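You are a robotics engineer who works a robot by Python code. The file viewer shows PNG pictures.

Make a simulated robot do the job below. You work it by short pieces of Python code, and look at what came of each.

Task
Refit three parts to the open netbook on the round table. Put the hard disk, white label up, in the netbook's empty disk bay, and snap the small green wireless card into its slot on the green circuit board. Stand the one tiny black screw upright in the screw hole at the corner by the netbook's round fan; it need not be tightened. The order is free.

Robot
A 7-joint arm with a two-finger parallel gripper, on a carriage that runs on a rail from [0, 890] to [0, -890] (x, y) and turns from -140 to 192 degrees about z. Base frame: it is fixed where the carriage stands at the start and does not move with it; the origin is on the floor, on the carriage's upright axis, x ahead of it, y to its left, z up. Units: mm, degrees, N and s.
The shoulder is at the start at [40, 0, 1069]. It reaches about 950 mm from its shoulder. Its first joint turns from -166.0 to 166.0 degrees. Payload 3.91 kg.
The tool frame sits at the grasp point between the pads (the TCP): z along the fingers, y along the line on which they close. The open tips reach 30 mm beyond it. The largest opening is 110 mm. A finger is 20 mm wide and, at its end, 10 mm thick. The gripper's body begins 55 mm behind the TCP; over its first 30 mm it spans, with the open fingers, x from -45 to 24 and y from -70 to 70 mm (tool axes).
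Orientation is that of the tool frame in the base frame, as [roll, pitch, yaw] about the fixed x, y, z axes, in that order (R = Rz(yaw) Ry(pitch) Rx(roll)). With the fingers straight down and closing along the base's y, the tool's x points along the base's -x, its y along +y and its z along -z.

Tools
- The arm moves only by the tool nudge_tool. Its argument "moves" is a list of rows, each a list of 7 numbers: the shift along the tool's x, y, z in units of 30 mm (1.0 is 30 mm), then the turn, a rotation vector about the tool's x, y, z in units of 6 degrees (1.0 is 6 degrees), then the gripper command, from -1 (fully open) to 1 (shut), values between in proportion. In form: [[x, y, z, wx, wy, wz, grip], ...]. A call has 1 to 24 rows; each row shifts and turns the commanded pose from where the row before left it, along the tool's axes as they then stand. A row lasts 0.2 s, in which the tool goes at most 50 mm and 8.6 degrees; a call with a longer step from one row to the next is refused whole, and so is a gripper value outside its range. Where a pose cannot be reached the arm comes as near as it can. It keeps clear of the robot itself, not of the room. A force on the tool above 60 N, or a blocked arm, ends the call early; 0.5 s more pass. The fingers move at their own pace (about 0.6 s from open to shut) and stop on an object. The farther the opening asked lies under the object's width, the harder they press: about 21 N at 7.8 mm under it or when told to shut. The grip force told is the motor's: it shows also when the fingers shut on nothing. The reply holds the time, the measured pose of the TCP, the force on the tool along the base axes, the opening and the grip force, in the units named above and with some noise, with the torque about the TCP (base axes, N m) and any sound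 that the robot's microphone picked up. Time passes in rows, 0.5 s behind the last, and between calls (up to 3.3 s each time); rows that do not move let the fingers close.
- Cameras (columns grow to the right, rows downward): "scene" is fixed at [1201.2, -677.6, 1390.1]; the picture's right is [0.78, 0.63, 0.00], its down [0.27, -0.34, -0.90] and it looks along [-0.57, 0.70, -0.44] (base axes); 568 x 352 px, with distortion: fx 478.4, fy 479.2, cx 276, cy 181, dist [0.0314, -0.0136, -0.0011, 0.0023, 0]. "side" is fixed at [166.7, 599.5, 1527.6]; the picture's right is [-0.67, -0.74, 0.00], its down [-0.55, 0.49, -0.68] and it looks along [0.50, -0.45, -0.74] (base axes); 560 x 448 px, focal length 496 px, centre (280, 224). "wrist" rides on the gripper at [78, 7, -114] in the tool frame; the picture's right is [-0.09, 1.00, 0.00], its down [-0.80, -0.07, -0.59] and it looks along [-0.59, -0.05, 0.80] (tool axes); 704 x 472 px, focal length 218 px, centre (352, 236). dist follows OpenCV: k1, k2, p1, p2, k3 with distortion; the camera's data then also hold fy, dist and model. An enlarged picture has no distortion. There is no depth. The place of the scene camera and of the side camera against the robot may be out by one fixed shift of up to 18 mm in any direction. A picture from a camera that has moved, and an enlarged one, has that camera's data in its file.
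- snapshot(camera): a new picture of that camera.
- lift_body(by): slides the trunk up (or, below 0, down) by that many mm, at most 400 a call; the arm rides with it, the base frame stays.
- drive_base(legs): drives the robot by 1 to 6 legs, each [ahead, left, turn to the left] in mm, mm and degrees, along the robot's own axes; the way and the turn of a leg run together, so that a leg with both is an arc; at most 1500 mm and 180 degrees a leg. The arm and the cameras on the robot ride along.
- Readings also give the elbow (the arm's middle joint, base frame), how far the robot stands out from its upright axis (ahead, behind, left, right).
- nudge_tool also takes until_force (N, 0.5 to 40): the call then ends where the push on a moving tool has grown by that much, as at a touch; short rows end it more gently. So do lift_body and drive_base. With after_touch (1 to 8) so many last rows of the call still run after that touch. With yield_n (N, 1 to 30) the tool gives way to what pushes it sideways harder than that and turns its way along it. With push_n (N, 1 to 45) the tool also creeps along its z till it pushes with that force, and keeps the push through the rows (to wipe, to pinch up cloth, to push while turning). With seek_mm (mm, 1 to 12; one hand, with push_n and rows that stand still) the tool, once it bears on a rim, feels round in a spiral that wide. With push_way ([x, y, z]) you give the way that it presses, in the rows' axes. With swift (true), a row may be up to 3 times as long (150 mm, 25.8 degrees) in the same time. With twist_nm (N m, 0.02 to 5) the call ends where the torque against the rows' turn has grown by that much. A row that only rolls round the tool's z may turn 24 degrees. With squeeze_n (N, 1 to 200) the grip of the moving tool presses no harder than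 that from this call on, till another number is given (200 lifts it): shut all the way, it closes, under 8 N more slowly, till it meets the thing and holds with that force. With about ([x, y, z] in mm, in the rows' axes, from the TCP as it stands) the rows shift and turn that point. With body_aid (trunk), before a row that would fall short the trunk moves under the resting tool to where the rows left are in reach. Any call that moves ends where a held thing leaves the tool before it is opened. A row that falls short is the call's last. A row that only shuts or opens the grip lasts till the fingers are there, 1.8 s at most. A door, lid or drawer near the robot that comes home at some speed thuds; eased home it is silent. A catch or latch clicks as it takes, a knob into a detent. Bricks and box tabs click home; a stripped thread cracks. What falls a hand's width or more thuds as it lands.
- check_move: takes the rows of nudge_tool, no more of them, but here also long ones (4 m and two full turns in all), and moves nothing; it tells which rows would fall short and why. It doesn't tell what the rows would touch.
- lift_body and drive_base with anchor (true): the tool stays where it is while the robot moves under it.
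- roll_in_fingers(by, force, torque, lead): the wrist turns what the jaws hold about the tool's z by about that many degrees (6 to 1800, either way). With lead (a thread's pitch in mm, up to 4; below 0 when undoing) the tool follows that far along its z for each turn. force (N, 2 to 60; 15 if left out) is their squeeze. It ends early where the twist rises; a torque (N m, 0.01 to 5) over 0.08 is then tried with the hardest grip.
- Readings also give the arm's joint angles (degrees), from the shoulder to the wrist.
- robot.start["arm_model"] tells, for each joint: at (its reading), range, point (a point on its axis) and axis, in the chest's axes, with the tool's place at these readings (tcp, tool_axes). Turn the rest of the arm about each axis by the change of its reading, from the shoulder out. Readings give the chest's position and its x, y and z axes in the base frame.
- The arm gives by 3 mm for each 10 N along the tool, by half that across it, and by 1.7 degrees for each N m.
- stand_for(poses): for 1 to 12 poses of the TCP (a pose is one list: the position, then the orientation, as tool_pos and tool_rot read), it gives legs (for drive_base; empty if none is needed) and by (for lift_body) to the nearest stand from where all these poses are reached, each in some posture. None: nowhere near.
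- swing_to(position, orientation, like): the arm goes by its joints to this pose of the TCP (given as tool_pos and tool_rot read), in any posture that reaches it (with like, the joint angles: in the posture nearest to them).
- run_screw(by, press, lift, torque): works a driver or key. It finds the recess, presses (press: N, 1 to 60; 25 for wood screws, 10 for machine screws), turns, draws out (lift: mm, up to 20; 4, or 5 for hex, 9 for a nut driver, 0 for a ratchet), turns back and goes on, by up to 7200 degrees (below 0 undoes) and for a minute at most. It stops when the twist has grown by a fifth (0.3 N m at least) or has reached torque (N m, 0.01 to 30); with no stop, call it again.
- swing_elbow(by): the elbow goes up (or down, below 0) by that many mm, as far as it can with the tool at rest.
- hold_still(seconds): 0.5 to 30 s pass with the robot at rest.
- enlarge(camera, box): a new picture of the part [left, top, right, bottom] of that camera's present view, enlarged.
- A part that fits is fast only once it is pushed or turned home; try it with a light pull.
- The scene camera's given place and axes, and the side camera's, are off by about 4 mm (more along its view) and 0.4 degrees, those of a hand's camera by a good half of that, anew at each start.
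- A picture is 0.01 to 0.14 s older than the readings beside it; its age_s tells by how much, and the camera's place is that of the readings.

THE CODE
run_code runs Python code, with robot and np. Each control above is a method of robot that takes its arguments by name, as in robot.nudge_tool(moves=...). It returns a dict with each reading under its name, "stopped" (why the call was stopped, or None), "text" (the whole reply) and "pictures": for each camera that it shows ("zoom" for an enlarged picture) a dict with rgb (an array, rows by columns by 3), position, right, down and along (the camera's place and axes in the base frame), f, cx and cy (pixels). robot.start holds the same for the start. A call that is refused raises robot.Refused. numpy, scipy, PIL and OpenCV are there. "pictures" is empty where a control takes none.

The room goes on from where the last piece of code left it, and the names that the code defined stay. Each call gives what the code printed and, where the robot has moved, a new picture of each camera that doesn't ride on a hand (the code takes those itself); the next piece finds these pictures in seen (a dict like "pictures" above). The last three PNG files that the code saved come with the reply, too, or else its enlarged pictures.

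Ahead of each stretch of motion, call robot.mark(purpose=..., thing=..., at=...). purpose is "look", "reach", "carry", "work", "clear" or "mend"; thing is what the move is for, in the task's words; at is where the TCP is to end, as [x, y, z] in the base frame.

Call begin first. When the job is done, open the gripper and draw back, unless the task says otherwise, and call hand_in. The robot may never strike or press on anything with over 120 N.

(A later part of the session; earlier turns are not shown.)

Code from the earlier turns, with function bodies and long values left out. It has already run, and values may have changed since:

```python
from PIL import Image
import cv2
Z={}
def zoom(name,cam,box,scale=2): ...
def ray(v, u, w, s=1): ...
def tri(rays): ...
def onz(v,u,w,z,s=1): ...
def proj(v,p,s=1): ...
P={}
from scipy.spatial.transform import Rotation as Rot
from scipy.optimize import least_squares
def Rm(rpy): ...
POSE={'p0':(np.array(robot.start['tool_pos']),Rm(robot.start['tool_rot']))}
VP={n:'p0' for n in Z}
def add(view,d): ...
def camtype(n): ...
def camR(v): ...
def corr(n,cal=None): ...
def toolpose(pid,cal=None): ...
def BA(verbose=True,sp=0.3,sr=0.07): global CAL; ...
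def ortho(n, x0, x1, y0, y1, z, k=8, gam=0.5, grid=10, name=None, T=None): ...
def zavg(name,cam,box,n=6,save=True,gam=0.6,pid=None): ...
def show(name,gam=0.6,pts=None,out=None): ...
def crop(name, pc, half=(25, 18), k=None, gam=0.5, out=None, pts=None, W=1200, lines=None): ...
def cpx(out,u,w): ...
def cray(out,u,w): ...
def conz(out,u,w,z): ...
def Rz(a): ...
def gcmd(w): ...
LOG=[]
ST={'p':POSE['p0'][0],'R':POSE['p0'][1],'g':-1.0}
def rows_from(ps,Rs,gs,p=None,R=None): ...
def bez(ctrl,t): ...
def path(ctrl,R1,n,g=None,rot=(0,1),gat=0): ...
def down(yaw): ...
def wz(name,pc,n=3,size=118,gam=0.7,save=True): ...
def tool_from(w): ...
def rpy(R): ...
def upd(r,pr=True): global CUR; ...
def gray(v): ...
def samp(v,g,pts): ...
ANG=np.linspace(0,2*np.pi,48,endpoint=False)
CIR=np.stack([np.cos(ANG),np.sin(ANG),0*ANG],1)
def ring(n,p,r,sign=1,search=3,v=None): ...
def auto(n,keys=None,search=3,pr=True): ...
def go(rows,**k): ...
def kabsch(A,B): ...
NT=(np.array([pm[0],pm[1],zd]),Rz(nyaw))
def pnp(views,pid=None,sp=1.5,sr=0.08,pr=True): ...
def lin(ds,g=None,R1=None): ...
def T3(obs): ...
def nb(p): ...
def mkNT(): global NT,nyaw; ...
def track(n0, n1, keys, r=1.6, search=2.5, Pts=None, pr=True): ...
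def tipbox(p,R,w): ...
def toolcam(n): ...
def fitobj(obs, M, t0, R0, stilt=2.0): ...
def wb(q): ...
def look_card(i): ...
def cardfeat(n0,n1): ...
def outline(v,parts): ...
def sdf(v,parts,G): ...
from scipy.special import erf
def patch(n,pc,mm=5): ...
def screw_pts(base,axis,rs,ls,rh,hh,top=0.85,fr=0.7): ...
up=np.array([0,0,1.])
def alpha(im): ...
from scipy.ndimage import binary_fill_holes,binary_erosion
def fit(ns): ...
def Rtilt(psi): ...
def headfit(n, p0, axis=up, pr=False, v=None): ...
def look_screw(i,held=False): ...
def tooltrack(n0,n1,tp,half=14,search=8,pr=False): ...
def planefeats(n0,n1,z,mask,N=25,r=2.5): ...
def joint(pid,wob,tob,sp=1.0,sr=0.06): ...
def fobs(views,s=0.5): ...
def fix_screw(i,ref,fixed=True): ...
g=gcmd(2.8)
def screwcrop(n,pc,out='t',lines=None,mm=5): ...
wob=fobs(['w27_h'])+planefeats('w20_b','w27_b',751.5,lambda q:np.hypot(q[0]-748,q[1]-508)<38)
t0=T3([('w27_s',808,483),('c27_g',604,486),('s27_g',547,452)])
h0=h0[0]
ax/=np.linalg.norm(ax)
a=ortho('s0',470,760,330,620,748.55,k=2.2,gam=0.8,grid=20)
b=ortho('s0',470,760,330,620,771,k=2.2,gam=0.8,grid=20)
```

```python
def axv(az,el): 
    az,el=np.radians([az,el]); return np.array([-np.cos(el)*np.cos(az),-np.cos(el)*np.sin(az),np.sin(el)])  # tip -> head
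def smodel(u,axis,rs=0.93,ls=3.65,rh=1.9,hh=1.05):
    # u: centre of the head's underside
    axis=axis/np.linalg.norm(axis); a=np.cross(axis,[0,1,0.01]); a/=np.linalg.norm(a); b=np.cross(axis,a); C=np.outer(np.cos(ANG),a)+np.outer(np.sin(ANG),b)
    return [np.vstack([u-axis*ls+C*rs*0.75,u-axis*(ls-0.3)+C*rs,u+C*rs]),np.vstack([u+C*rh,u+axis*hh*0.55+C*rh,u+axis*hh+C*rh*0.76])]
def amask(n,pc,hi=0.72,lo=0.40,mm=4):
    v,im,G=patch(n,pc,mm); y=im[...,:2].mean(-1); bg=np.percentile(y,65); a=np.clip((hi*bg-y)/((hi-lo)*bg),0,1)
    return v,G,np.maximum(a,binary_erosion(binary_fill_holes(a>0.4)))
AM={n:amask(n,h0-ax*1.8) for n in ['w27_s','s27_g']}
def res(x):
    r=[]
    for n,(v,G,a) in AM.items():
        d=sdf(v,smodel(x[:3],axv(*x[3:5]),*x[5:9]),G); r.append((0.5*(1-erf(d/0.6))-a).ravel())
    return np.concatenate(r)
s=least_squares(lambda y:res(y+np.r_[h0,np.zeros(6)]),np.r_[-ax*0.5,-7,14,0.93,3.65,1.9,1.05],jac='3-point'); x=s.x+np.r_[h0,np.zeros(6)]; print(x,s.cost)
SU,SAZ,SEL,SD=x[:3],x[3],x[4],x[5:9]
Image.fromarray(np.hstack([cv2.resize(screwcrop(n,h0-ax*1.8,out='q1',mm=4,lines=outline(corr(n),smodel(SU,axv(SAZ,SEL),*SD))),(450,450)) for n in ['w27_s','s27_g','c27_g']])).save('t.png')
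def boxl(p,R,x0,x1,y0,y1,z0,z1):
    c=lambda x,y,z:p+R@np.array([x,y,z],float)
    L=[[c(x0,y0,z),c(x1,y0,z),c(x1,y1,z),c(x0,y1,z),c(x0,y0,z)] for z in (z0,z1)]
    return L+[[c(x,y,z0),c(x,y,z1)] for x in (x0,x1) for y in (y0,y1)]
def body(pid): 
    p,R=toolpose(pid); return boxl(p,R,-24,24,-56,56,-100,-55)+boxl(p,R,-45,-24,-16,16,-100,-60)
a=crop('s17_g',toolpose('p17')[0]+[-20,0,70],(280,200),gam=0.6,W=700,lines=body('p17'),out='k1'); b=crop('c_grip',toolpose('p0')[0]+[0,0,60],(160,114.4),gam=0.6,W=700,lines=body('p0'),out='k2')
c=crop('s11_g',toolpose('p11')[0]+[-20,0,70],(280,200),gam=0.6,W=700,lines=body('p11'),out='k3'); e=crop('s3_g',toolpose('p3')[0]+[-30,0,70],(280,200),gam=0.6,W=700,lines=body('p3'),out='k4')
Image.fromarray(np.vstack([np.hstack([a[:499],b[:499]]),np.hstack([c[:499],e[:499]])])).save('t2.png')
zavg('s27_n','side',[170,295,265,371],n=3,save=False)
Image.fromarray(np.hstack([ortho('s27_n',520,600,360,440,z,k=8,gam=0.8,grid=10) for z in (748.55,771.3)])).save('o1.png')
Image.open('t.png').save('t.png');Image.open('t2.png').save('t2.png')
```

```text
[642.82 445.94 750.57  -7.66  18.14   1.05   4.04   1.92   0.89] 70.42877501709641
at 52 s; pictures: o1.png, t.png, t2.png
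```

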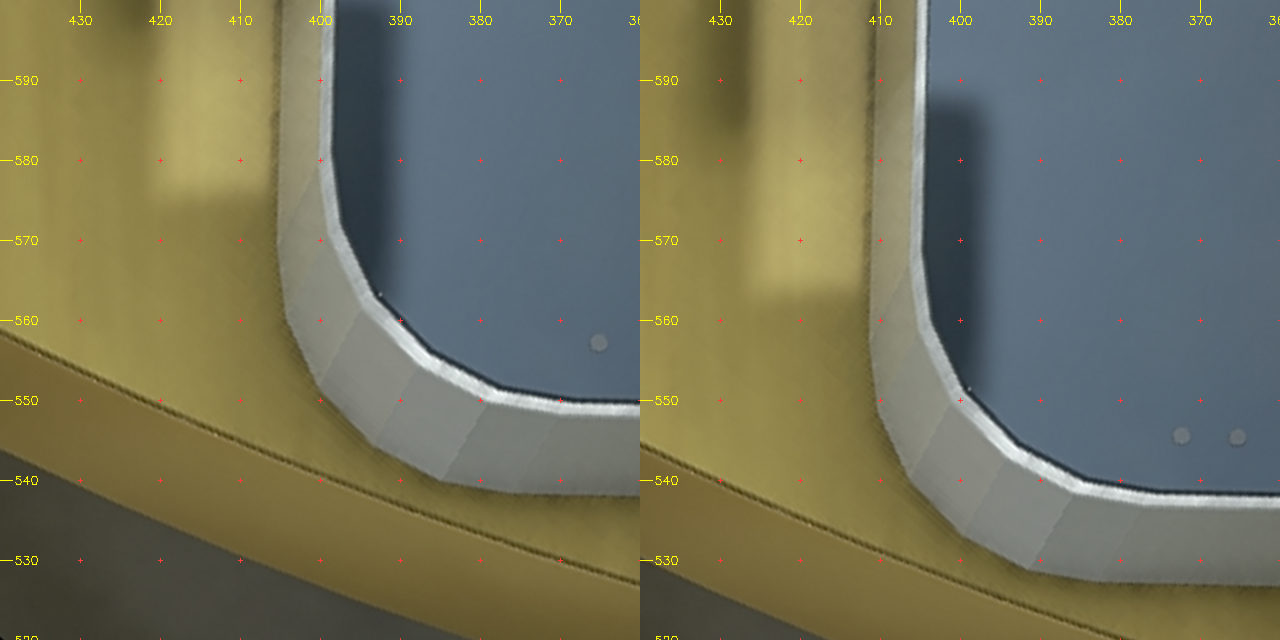

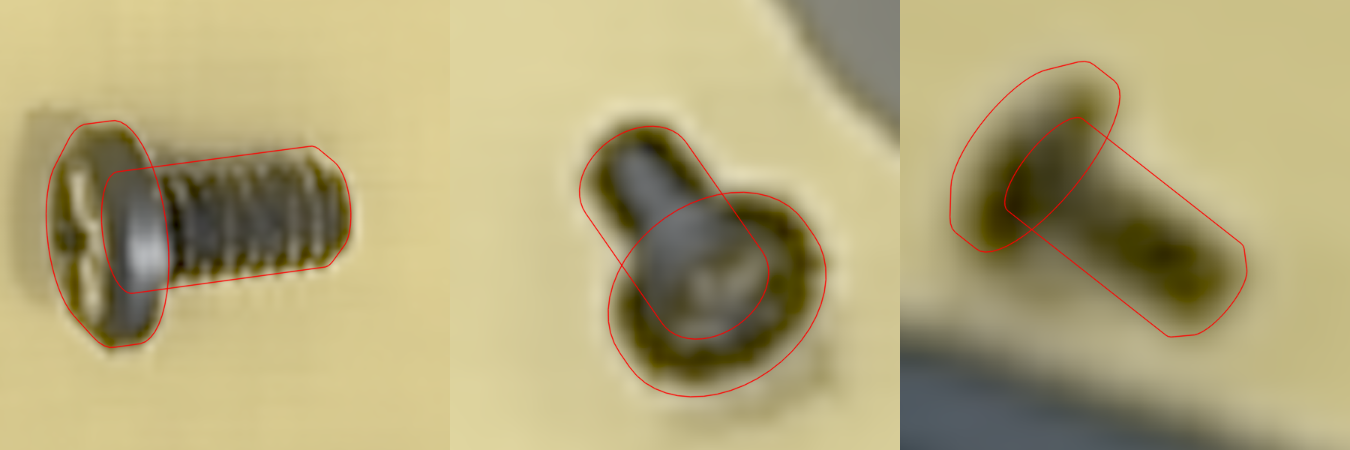

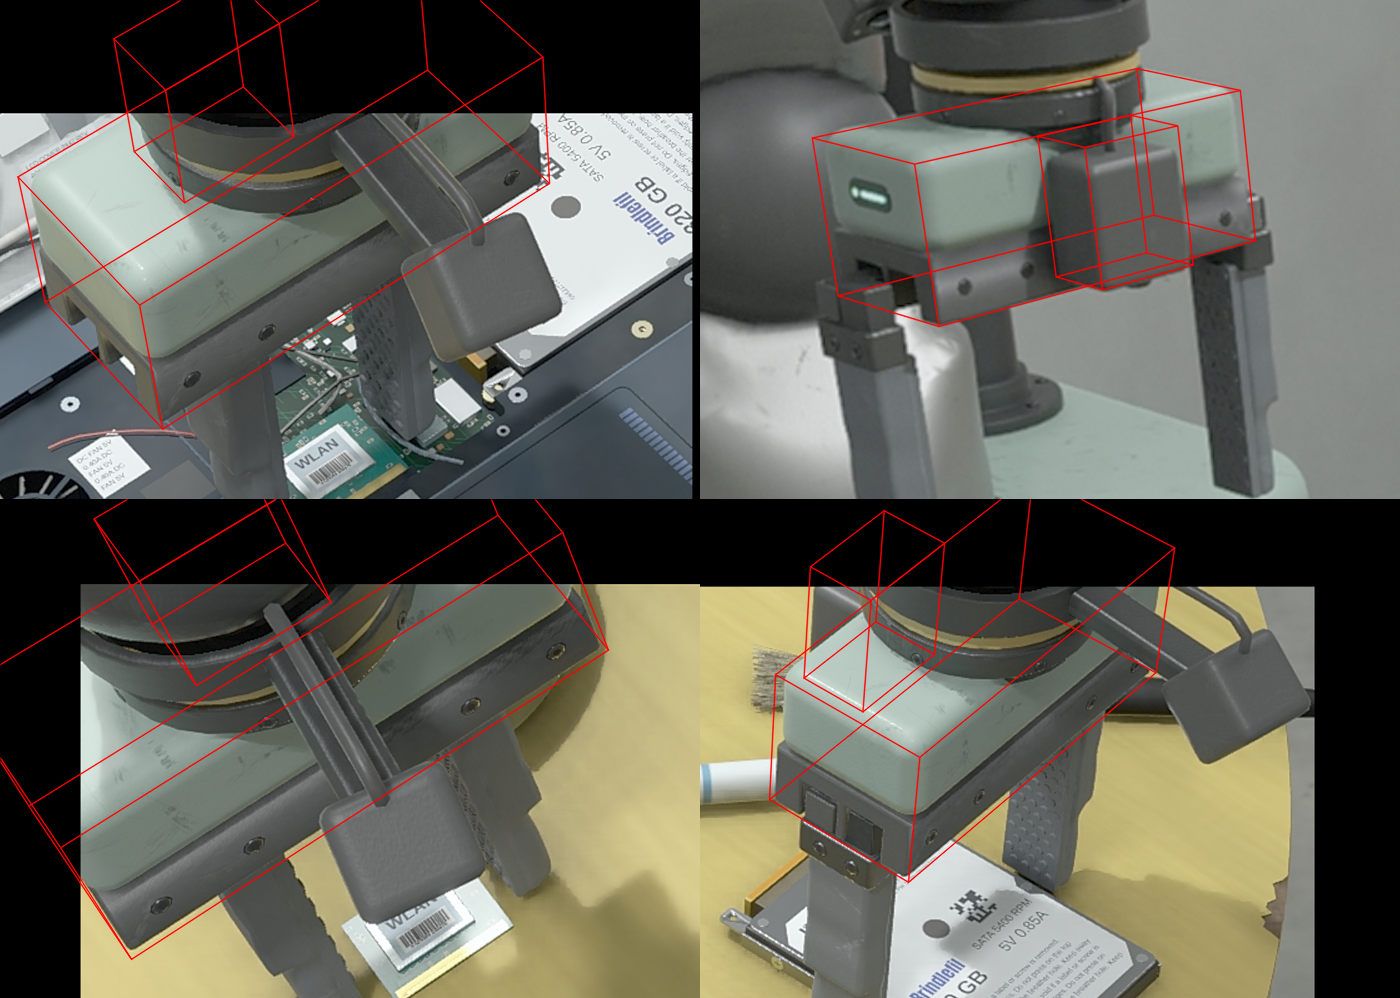

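```python
AMD=robot.start['arm_model']
def fk(q,chest=None):
    chest=CH if chest is None else chest
    Rr=np.eye(3); t=np.zeros(3); pts=[]; axs=[]
    for a,pt,q0,qq in zip(AMD['axis'],AMD['point'],AMD['at'],q):
        a=np.array(a)/np.linalg.norm(a); pt=np.array(pt); pts.append(Rr@pt+t+chest); axs.append(Rr@a)
        D=Rot.from_rotvec(a*np.radians(qq-q0)).as_matrix(); t=t+Rr@(pt-D@pt); Rr=Rr@D
    return Rr@AMD['tcp']+t+chest,Rr@np.array(AMD['tool_axes']).T,np.array(pts),np.array(axs)
CH=np.mean([l['chest position'] for _,l in LOG[-12:]],0); q0=np.array(ST['r']['joint angles']); print(CH,fk(q0)[0],ST['p'])
def ik(q,p,R):
    q=np.array(q,float)
    for i in range(40):
        a,Ra,pts,axs=fk(q); e=np.r_[p-a,300*Rot.from_matrix(R@Ra.T).as_rotvec()]
        if np.linalg.norm(e)<0.02: break
        J=np.vstack([np.cross(axs,a-pts).T,300*axs.T]); q+=np.degrees(J.T@np.linalg.solve(J@J.T+25*np.eye(6),e))
    return q
def Rlow(az,el): return Rz(az)@Rot.from_euler('y',-(90-el),degrees=True).as_matrix()@down(0)
ed=np.array([onz(corr('s0'),u,w,748.55)[:2] for u,w in [(0,340),(60,358),(140,364),(200,356),(330,286),(368,220),(362,148),(300,94),(200,68),(100,72),(0,122)]])
cf=least_squares(lambda c:np.linalg.norm(ed-c[:2],axis=1)-c[2],[1000,250,480]); TC=cf.x; print('table',TC,cf.fun)
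def boxp(x0,x1,y0,y1,z0,z1,n=7): return np.stack(np.meshgrid(np.linspace(x0,x1,n),np.linspace(y0,y1,n),np.linspace(z0,z1,n)),-1).reshape(-1,3)
def cyl(r,z0,z1): return np.vstack([CIR*r+[0,0,z] for z in np.linspace(z0,z1,6)])
HP={'fing':np.vstack([boxp(-10,10,-15,15,6,30),boxp(-12,12,-21,21,-55,6)]),'body':np.vstack([boxp(-24,24,-56,56,-100,-55,13),boxp(-45,-24,-16,16,-100,-60)]),'cam':np.vstack([boxp(60,108,-15,30,-155,-100),boxp(35,70,-10,20,-150,-115)]),'wrist':np.vstack([cyl(45,-150,-100),cyl(65,-270,-150)])}
def dbox(q,lo,hi):
    d=np.maximum(np.array(lo)-q,q-np.array(hi)); return np.linalg.norm(np.maximum(d,0),axis=1)+np.minimum(d.max(1),0)
def clear(p,R):
    o={}
    for k,h in HP.items():
        q=p+h@R.T; d=np.stack([np.linalg.norm(q[:,:2]-TC[:2],axis=1)-TC[2],q[:,2]-748.6],1); dt=(np.linalg.norm(np.maximum(d,0),axis=1)+np.minimum(d.max(1),0)).min()
        dn=dbox((q-NT[0])@NT[1],[-120,-128,-19],[72,141,4.6]).min(); db=dbox(q,[703,463,748],[793,553,780]).min(); o[k]=np.round([dt,dn,db],1).tolist()
    return o
RP=Rlow(-13.5,15); GP=np.array([8.25,0,29.6]); pk=SU-RP@GP; print(pk,clear(pk,RP))
pre=pk+Rz(-13.5)@[-14,0,12]
def poses(rows):
    p,R=ST['p'].copy(),ST['R'].copy(); o=[]
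    for r in rows: p=p+R@np.array(r[:3])*30; R=R@Rot.from_rotvec(np.radians(np.array(r[3:6])*6)).as_matrix(); o.append((p,R))
    return o
def los(q,cam,tg):
    pts=fk(q)[2]; L=np.vstack([np.linspace(pts[1],pts[3],20),np.linspace(pts[3],pts[5],20)]); d=tg-cam; d/=np.linalg.norm(d); return np.linalg.norm(np.cross(L-cam,d),axis=1).min()
ST['p'],ST['R']=toolpose('p27')
rows=path([[625,445,835],[590,462,830],pre],RP,24,rot=(0,0.85)); print(np.abs(np.array(rows)).max(0),np.linalg.norm(np.array(rows)[:,3:6],axis=1).max()*6)
q=q0
for i,(p,R) in enumerate(poses(rows)):
    q=ik(q,p,R)
    if i%2: print(i,p,q,clear(p,R))
print('elbow',fk(q)[2][3],'los',los(q,corr('s0')['position'],SU)); print(robot.check_move(moves=rows)['text'])
```

```text
[   1.26  322.8  1069.09] [632.29 440.88 813.99] [632.46 438.36 813.03]
table [1001.99  234.52  488.52] [ -5.57  -8.27  -3.21   2.45   9.37   6.86   6.23 -14.51 -16.92  22.1    1.48]
[617.1  452.12 766.2 ] {'fing': [0.2, 25.0, 51.8], 'body': [8.7, 4.0, 120.8], 'cam': [59.2, 67.4, 188.4], 'wrist': [50.1, 39.2, 168.3]}
[0.15 0.09 0.09 0.57 0.72 0.83 0.82] 7.4347866253922525
1 [631.92 438.82 814.46] [-26.61  54.41 -21.64  88.41  25.29  35.95  84.09] {'fing': [34.2, 25.8, 55.3], 'body': [113.8, 92.3, 97.0], 'cam': [161.5, 168.8, 144.2], 'wrist': [160.2, 138.9, 143.9]}
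3 [629.97 440.28 818.09] [-30.25  53.82 -24.1   90.74  22.41  32.15  83.89] {'fing': [36.7, 26.6, 56.8], 'body': [112.6, 94.6, 102.5], 'cam': [157.7, 170.0, 146.6], 'wrist': [159.5, 141.6, 149.5]}
5 [625.82 442.99 822.44] [-36.26  53.53 -28.33  94.49  18.17  26.11  84.05] {'fing': [39.9, 29.1, 60.2], 'body': [110.0, 96.5, 109.6], 'cam': [151.9, 169.4, 151.8], 'wrist': [156.1, 143.1, 156.8]}
7 [619.13 446.92 825.22] [-44.67  54.72 -34.61  99.35  13.45  18.16  84.94] {'fing': [42.2, 33.0, 65.5], 'body': [105.1, 94.3, 116.7], 'cam': [144.2, 163.6, 160.2], 'wrist': [149.4, 140.1, 164.1]}
9 [611.06 451.34 823.82] [-54.82  59.02 -42.63 104.53   9.8    8.86  86.37] {'fing': [41.7, 35.7, 70.5], 'body': [96.4, 84.8, 122.8], 'cam': [134.2, 150.8, 170.3], 'wrist': [138.9, 130.7, 170.5]}
11 [604.49 454.8  817.33] [-64.83  67.46 -50.73 108.97   8.78  -0.89  87.64] {'fing': [37.7, 35.4, 72.6], 'body': [83.3, 69.1, 127.9], 'cam': [121.1, 133.3, 179.7], 'wrist': [124.4, 115.9, 175.3]}
13 [601.19 456.5  808.13] [-73.11  79.22 -57.34 111.99  10.74  -9.89  88.42] {'fing': [32.3, 33.3, 71.8], 'body': [67.3, 50.6, 133.0], 'cam': [105.8, 113.8, 189.2], 'wrist': [107.7, 97.8, 179.4]}
15 [600.43 456.88 798.76] [-79.45  92.45 -62.12 113.55  15.07 -17.01  88.68] {'fing': [27.7, 31.6, 70.1], 'body': [51.2, 32.2, 137.6], 'cam': [90.3, 95.4, 198.0], 'wrist': [91.0, 79.3, 183.8]}
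17 [601.04 456.59 790.49] [-84.2  105.27 -65.44 113.9   20.72 -21.71  88.38] {'fing': [24.2, 30.7, 68.8], 'body': [37.4, 15.9, 141.8], 'cam': [76.9, 79.7, 203.7], 'wrist': [75.6, 62.9, 188.3]}
19 [602.14 456.05 783.98] [-84.4  106.98 -65.47 113.19  21.79 -21.63  88.48] {'fing': [18.0, 29.6, 66.9], 'body': [30.7, 11.2, 139.5], 'cam': [74.5, 77.6, 202.9], 'wrist': [71.1, 58.5, 186.3]}
21 [603.1  455.57 779.72] [-84.31 107.63 -65.39 112.65  22.25 -21.42  88.57] {'fing': [13.7, 28.9, 65.7], 'body': [26.6, 9.5, 137.5], 'cam': [73.3, 76.6, 201.9], 'wrist': [68.4, 56.0, 184.5]}
23 [603.49 455.38 778.2 ] [-84.27 107.86 -65.36 112.45  22.41 -21.34  88.61] {'fing': [12.2, 28.6, 65.3], 'body': [25.1, 8.8, 136.8], 'cam': [72.9, 76.3, 201.5], 'wrist': [67.4, 55.0, 183.8]}
elbow [111.16 674.41 937.55] los 155.48301918928493
every row is in reach
at 52 s; pictures: scene, side
```

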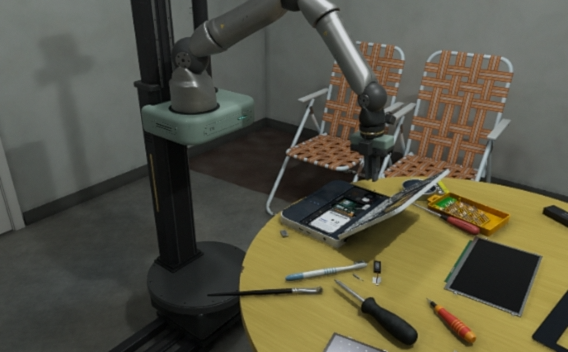

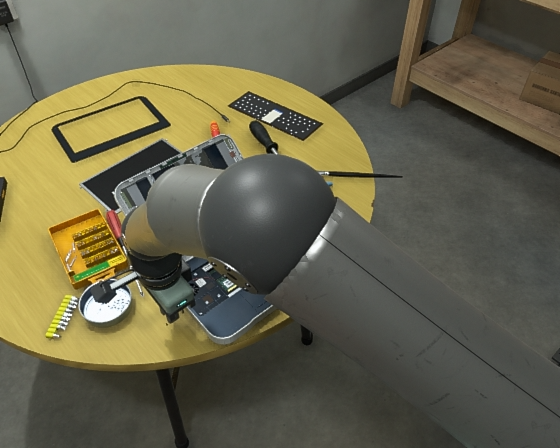

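```python
vs=dict(robot.start['pictures']['scene']); print('chair feet',onz(vs,270,213,0),onz(vs,289,156,380),onz(vs,385,175,380))
hov=pk+Rz(-13.5)@[-14,0,50]
rows=path([[628,441,828],[607,453,832],hov],RP,22,rot=(0,1),g=gcmd(10))
print(np.linalg.norm(np.array(rows)[:,3:6],axis=1).max()*6,min(min(min(v) for v in clear(p,R).values()) for p,R in poses(rows)))
t=robot.check_move(moves=rows)['text']; print(t); assert 'every row' in t
robot.mark(purpose='mend',thing='tiny black screw',at=pk.round(1).tolist())
go(rows+[[0,0,0,0,0,0,gcmd(10)]]*2)
wz('w28_s',SU,n=4,gam=0.6); zavg('w28_a','wrist',[0,0,704,472],n=2,save=False)
zavg('c28_g','scene',[310,140,405,199],n=10,gam=0.6); zavg('s28_g','side',[120,305,215,381],n=8,gam=0.6);
```

```text
chair feet [-358.23 1193.04    0.  ] [-247.66 1224.13  380.  ] [ 269.85 1332.48  380.  ]
6.891034397538213 24.8
every row is in reach
p28 clock: 57.2 | tool_pos: [601.8, 454.2, 818.2] | tool_rot: [179.0, 75.0, 165.5] | wrist_force: [0.4, -0.2, -0.4] | mean force: [0.05, 0.06, 0.51] | wrist_torque: [-0.01, 0.0, 0.04] | grip_width: 10.0 | grasp_force: 0.1 | joint angles: [-83.4, 101.1, -66.1, 116.2, 19.5, -24.1, 85.3] | joints allow a turn about the tool's z of: [260.0, -60.0] | trunk travel left (down, up): [-514.0, 76.0]
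  from cam [603.17 454.9  817.78] [  1.18 -74.94 -14.65] stopped: None
at 57 s; pictures: scene, side, w28_s.png, c28_g.png, s28_g.png
```

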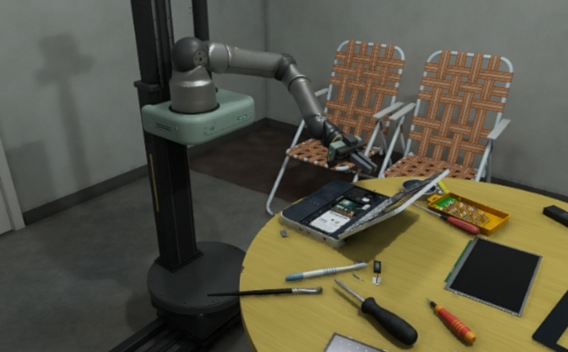

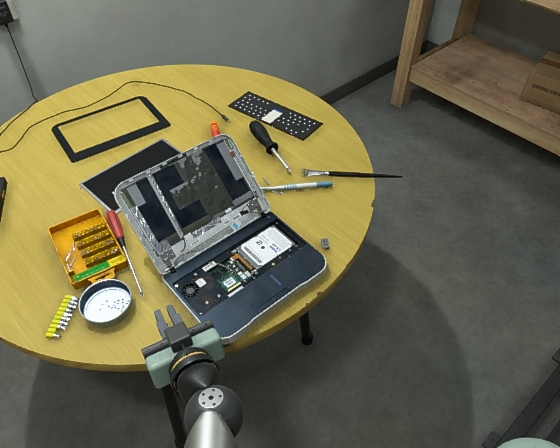

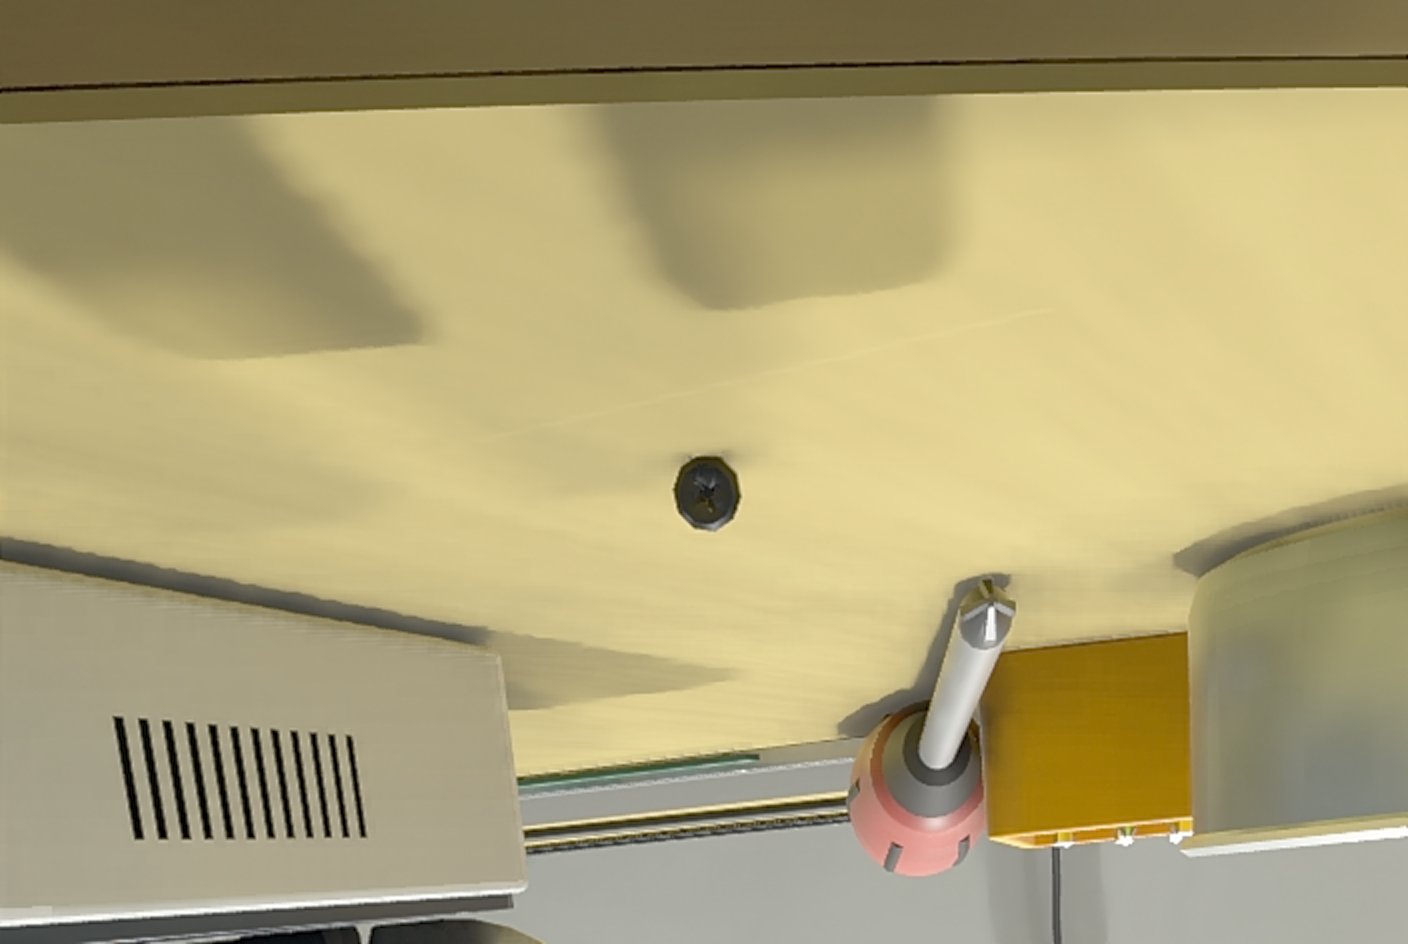

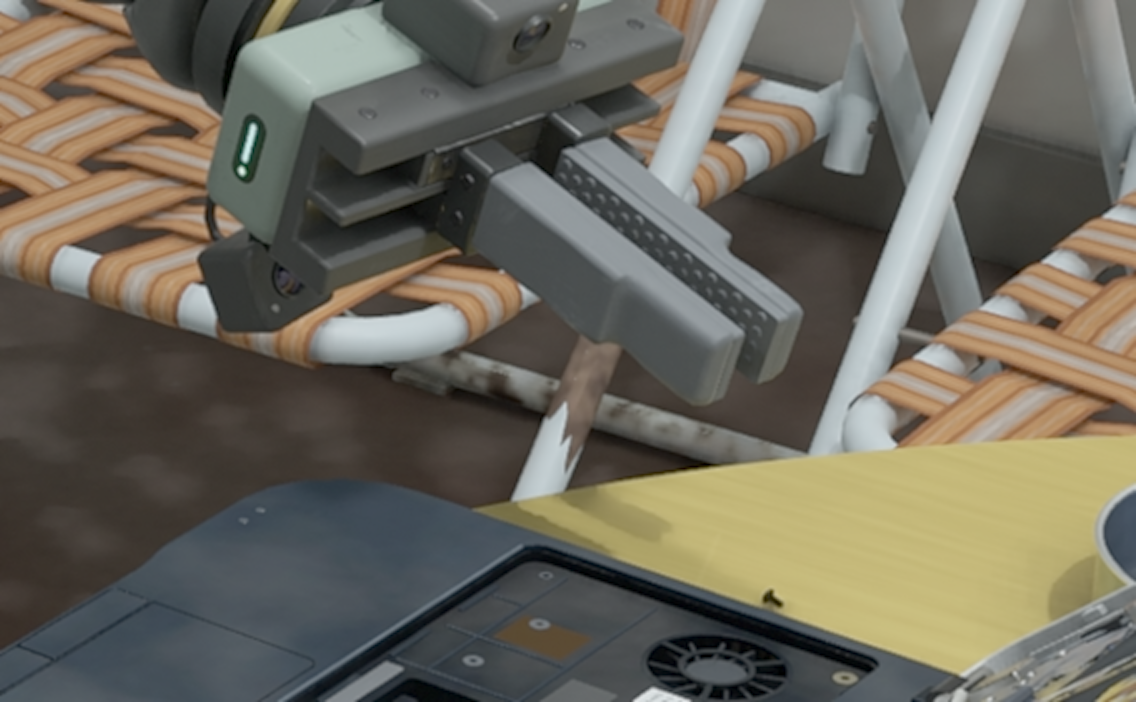

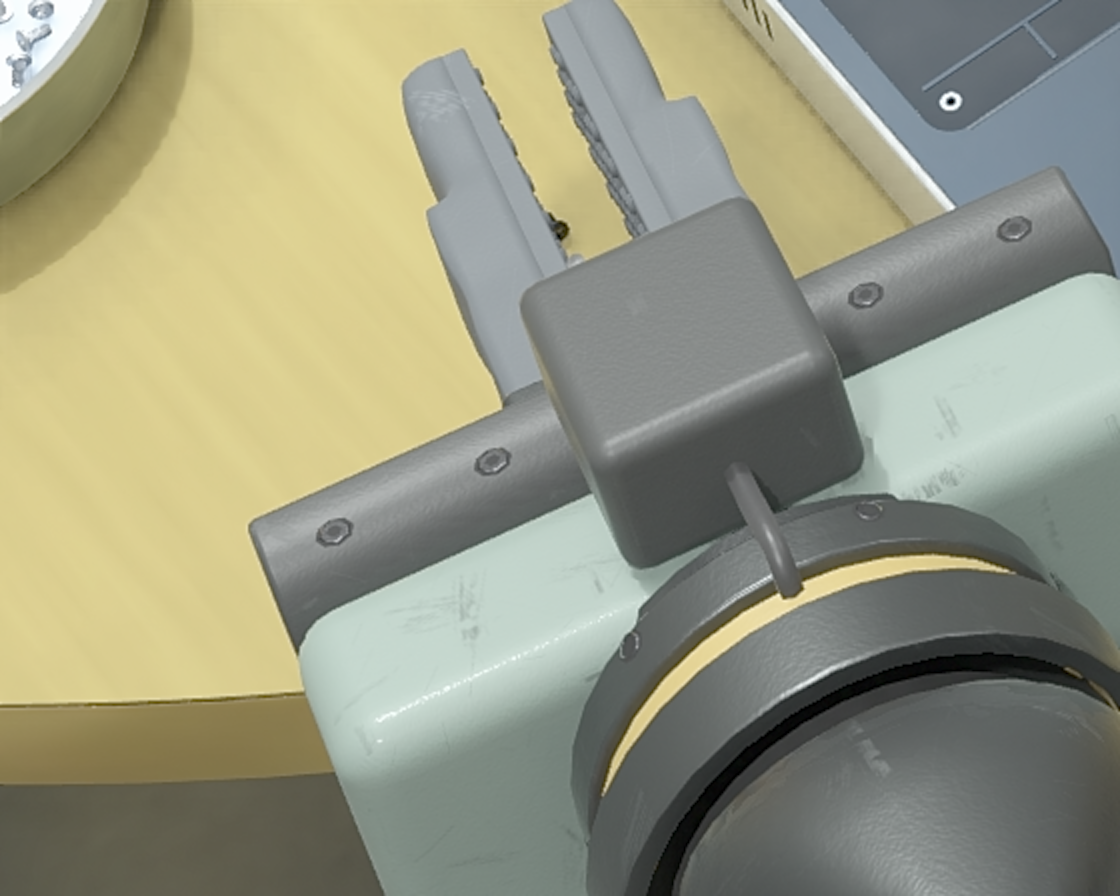

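```python
RX=np.array([[0,0,-1],[0,1,0],[1,0,0.]])  # face frame -> tool: local x = tool z, local y = tool y, local z = -tool x
def facecam(n):
    v=toolcam(n); w=dict(v)
    for a in ('position','right','down','along'): w[a]=RX.T@v[a]
    return w
ims=[ortho(facecam(n),-72,-54,-60,60,24,k=10,gam=0.6,grid=10) for n in ['s28_g','s5_g','c28_g','c27_g','c23_g']]
Image.fromarray(np.vstack(ims)).save('o1.png')
zavg('s28_f','side',[120,290,215,366],n=8,save=False)
def padl(p,R,w): return [[p+R@np.array([sx*9.67,sy*(w/2+0.88),z]) for sx,z in [(1,20),(1,30),(-1,30),(-1,20)]] for sy in (1,-1)]
SA=axv(SAZ,15); HM=SU+SA*0.35
P['hl']=HM; uv=headfit('w28_s',HM,axis=SA,pr=True)
p,R=joint('p28',[('w28_s',HM,np.array(uv),0.5),('w28_s',P['drv'],np.array([989,606]),2)],[],sr=0.1); P.pop('hl')
a=crop('s28_f',p+R@[0,0,28],(45,45),gam=0.7,W=680,lines=padl(p,R,10),out='k1'); b=crop('c28_g',p+R@[0,0,28],(35,35),gam=0.6,W=680,lines=padl(p,R,10),out='k2'); Image.fromarray(np.hstack([a,b])).save('t.png'); Image.open('o1.png').save('o1.png')
```

```text
head w28_s [0.09 1.41 0.  ] 0.3785801827907562
joint p28 2 0 med 0.16 tool res [] -> [603.25 454.96 816.66] [  1.02 -74.77 -14.46] sd [0.87 0.31 0.18]
at 57 s; pictures: k2.png, t.png, o1.png
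```

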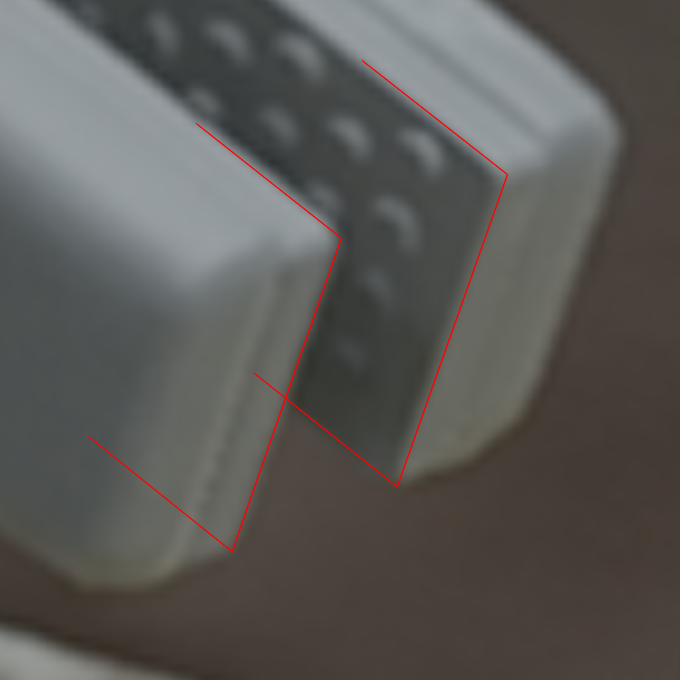

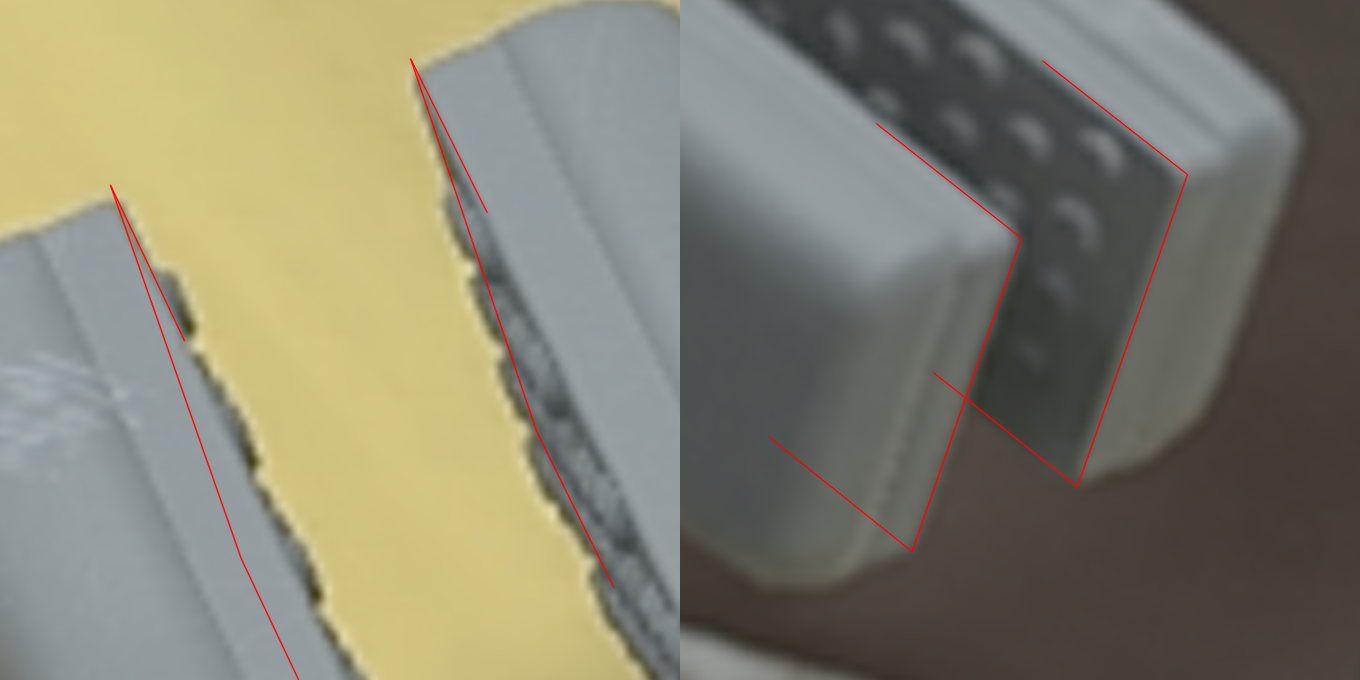

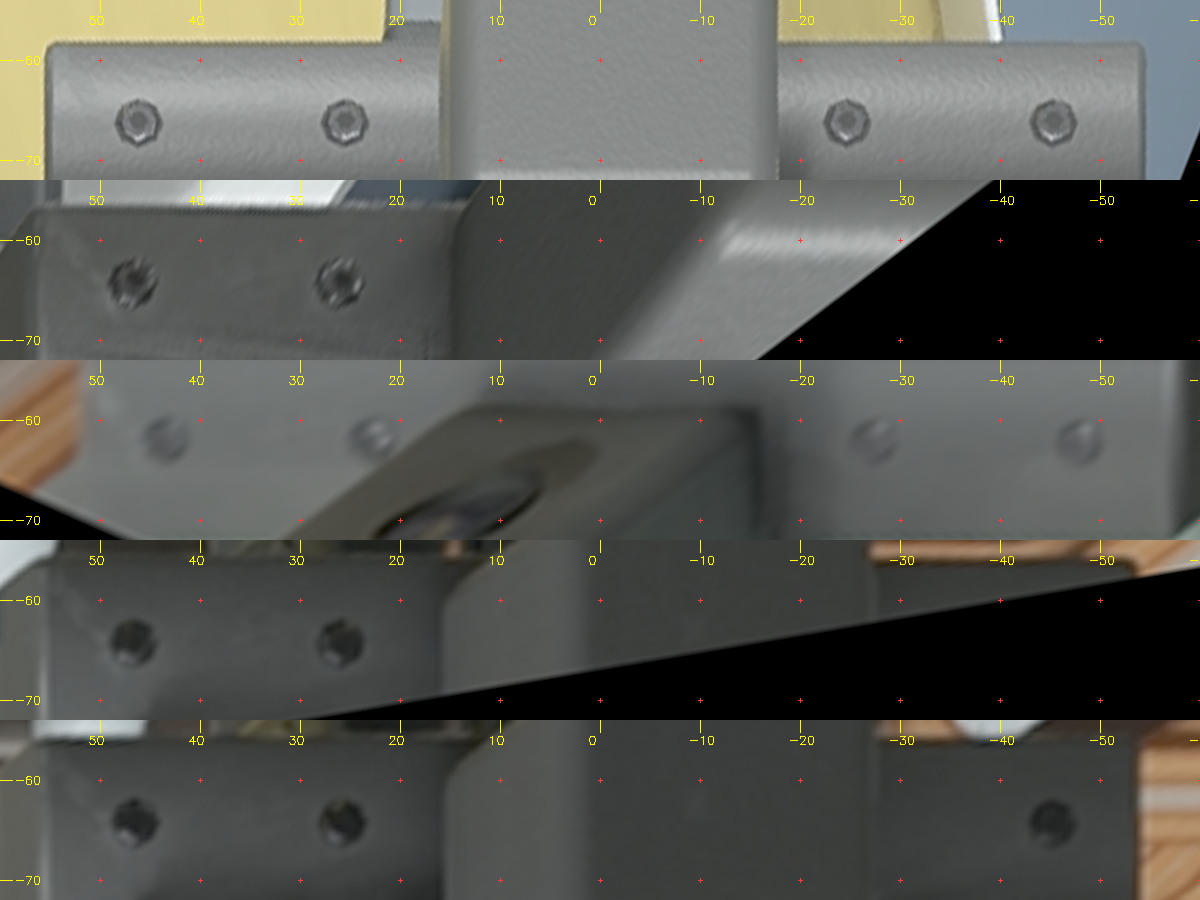

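```python
def pk_(out,u,w,sx,sy,wd=10): o=cpx(out,u,w); return (o[0],np.array([sx*9.67,sy*(wd/2+0.88),30]),np.array(o[1:]))
tob=[pk_('k1',117,200,-1,1),pk_('k1',413,75,-1,-1),pk_('k2',503,176,-1,1),pk_('k2',398,484,1,1),pk_('k2',340,240,-1,-1),pk_('k2',231,551,1,-1)]
p,R=joint('p28',[('w28_s',HM,np.array(uv),0.5),('w28_s',P['drv'],np.array([989,606]),2)],tob,sr=0.1)
def azel(R): z=R[:,2]; return np.degrees([np.arctan2(z[1],z[0]),-np.arcsin(z[2]),np.arcsin(R[2,1])])
print('az,el,roll',azel(R),azel(POSE['p28'][1]),proj(corr('w28_s'),HM,2)-uv)
print('head by 3 views',tri([ray(corr('w28_s'),*uv,2)]+[ray(corr(n),*proj(corr(n),HM,2),2) for n in ['w27_s','s27_g']]),HM)
pk=SU-R@GP; tgt=pk+Rz(-13.5)@[-2.5,0,3.0]; print(tgt,clear(tgt,R),clear(pk,R))
rows=path([tgt+Rz(-13.5)@[-7,0,10],tgt],R,8)+[[0,0,0,0,0,0,ST['g']]]*2
go(rows,until_force=6)
def look_low(i,wd=10):
    zavg('c%d_g'%i,'scene',[310,150,405,209],n=12,save=False); zavg('s%d_f'%i,'side',[120,305,215,381],n=8,save=False); zavg('w%d_a'%i,'wrist',[0,0,704,472],n=1,save=False)
def show_low(i,wd=10):
    p,R=toolpose('p%d'%i)
    a=crop('s%d_f'%i,p+R@[3,0,28],(40,40),gam=0.7,W=680,lines=padl(p,R,wd),out='k1'); b=crop('c%d_g'%i,p+R@[3,0,28],(32,32),gam=0.6,W=680,lines=padl(p,R,wd),out='k2')
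    c=crop('s%d_f'%i,p+R@[3,0,28],(40,40),gam=0.7,W=680,out='k1'); e=crop('c%d_g'%i,p+R@[3,0,28],(32,32),gam=0.6,W=680,out='k2')
    import os; os.remove('k1.png'); os.remove('k2.png')
    Image.fromarray(np.hstack([a,b])).save('t.png'); Image.fromarray(np.hstack([c,e])).save('t2.png'); show('s%d_f'%i)
def fix_low(i,ref,search=10):
    for it in range(2):
        tob=[tooltrack('s%d_f'%ref,'s%d_f'%i,tp,half=9,search=search) for tp in [(-9.67,8,30),(-9.67,-8,30),(-25.2,45.7,-65),(-25.2,25.1,-65),(-25.2,-25.1,-65),(-25.2,-45.7,-65)]]+[tooltrack('c%d_g'%ref,'c%d_g'%i,tp,half=9,search=search) for tp in [(-5,5.5,25),(-8,5.5,10),(-8,5.5,-25),(-10,-19,5)]]
        p,R=joint('p%d'%i,[],tob,sr=0.1); search=3
    print('az,el,roll',azel(R),'head underside in tool',R.T@(SU-p),'low corners over table',[round((p+R@[10,y,30.2])[2]-748.6,2) for y in (-15,15)]); return p,R
look_low(29); p,R=fix_low(29,28); show_low(29)
```

```text
joint p28 2 6 med 1.16 tool res [-2.8 -2.6 -0.6 -3.5 -0.6 -1.6 -2.4  0.6 -1.9 -1.9 -1.6 -0.5] -> [602.88 455.16 816.48] [  0.82 -74.99 -14.29] sd [0.09 0.1  0.08]
az,el,roll [-13.45  15.01   0.21] [-13.42  15.05   0.31] [-0.08  1.14]
head by 3 views (array([642.51, 445.98, 750.61]), [array([-0.  , -0.01,  0.01]), array([ 0.01,  0.01, -0.  ]), array([-0.01,  0.  , -0.01])]) [642.49 445.99 750.66]
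[614.66 452.64 769.2 ] {'fing': [3.1, 25.7, 54.2], 'body': [11.8, 4.6, 123.9], 'cam': [61.6, 68.6, 190.6], 'wrist': [53.5, 42.1, 171.2]} {'fing': [0.1, 25.0, 51.9], 'body': [8.5, 3.9, 120.9], 'cam': [59.2, 67.4, 188.4], 'wrist': [50.1, 39.0, 168.3]}
p29 clock: 60.0 | tool_pos: [614.0, 452.5, 768.7] | tool_rot: [179.0, 75.0, 165.4] | wrist_force: [-0.2, -0.8, 0.3] | mean force: [-0.12, 0.28, 0.3] | wrist_torque: [-0.04, 0.0, 0.01] | grip_width: 10.0 | grasp_force: 0.0 | joint angles: [-82.2, 107.9, -64.9, 110.1, 25.4, -21.8, 85.1] | joints allow a turn about the tool's z of: [250.0, -20.0] | trunk travel left (down, up): [-514.0, 76.0]
  from cam [613.69 452.04 769.48] [  0.92 -74.9  -14.44] stopped: None
joint p29 0 10 med 0.32 tool res [ 0.7  0.2 -0.1  0.1  0.1 -0.3 -0.2  0.1 -0.2  0.4  0.2 -0.3 -0.1 -1.2  0.5  0.2  0.4 -0.4  0.   0.8] -> [614.24 452.42 768.77] [  0.79 -74.94 -14.28] sd [0.05 0.04 0.06]
joint p29 0 10 med 0.16 tool res [ 0.7  0.2  0.   0.2 -0.  -0.  -0.  -0.   0.  -0.   0.  -0.  -0.1 -1.4  0.6 -0.1  0.6 -0.2 -0.1  1.2] -> [614.22 452.42 768.78] [  0.8  -74.93 -14.29] sd [0.05 0.04 0.06]
az,el,roll [-13.47  15.07   0.21] head underside in tool [ 9.96  0.32 33.06] low corners over table [np.float64(2.61), np.float64(2.72)]
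at 60 s; pictures: scene, side, t.png, t2.png, s29_f.png
```

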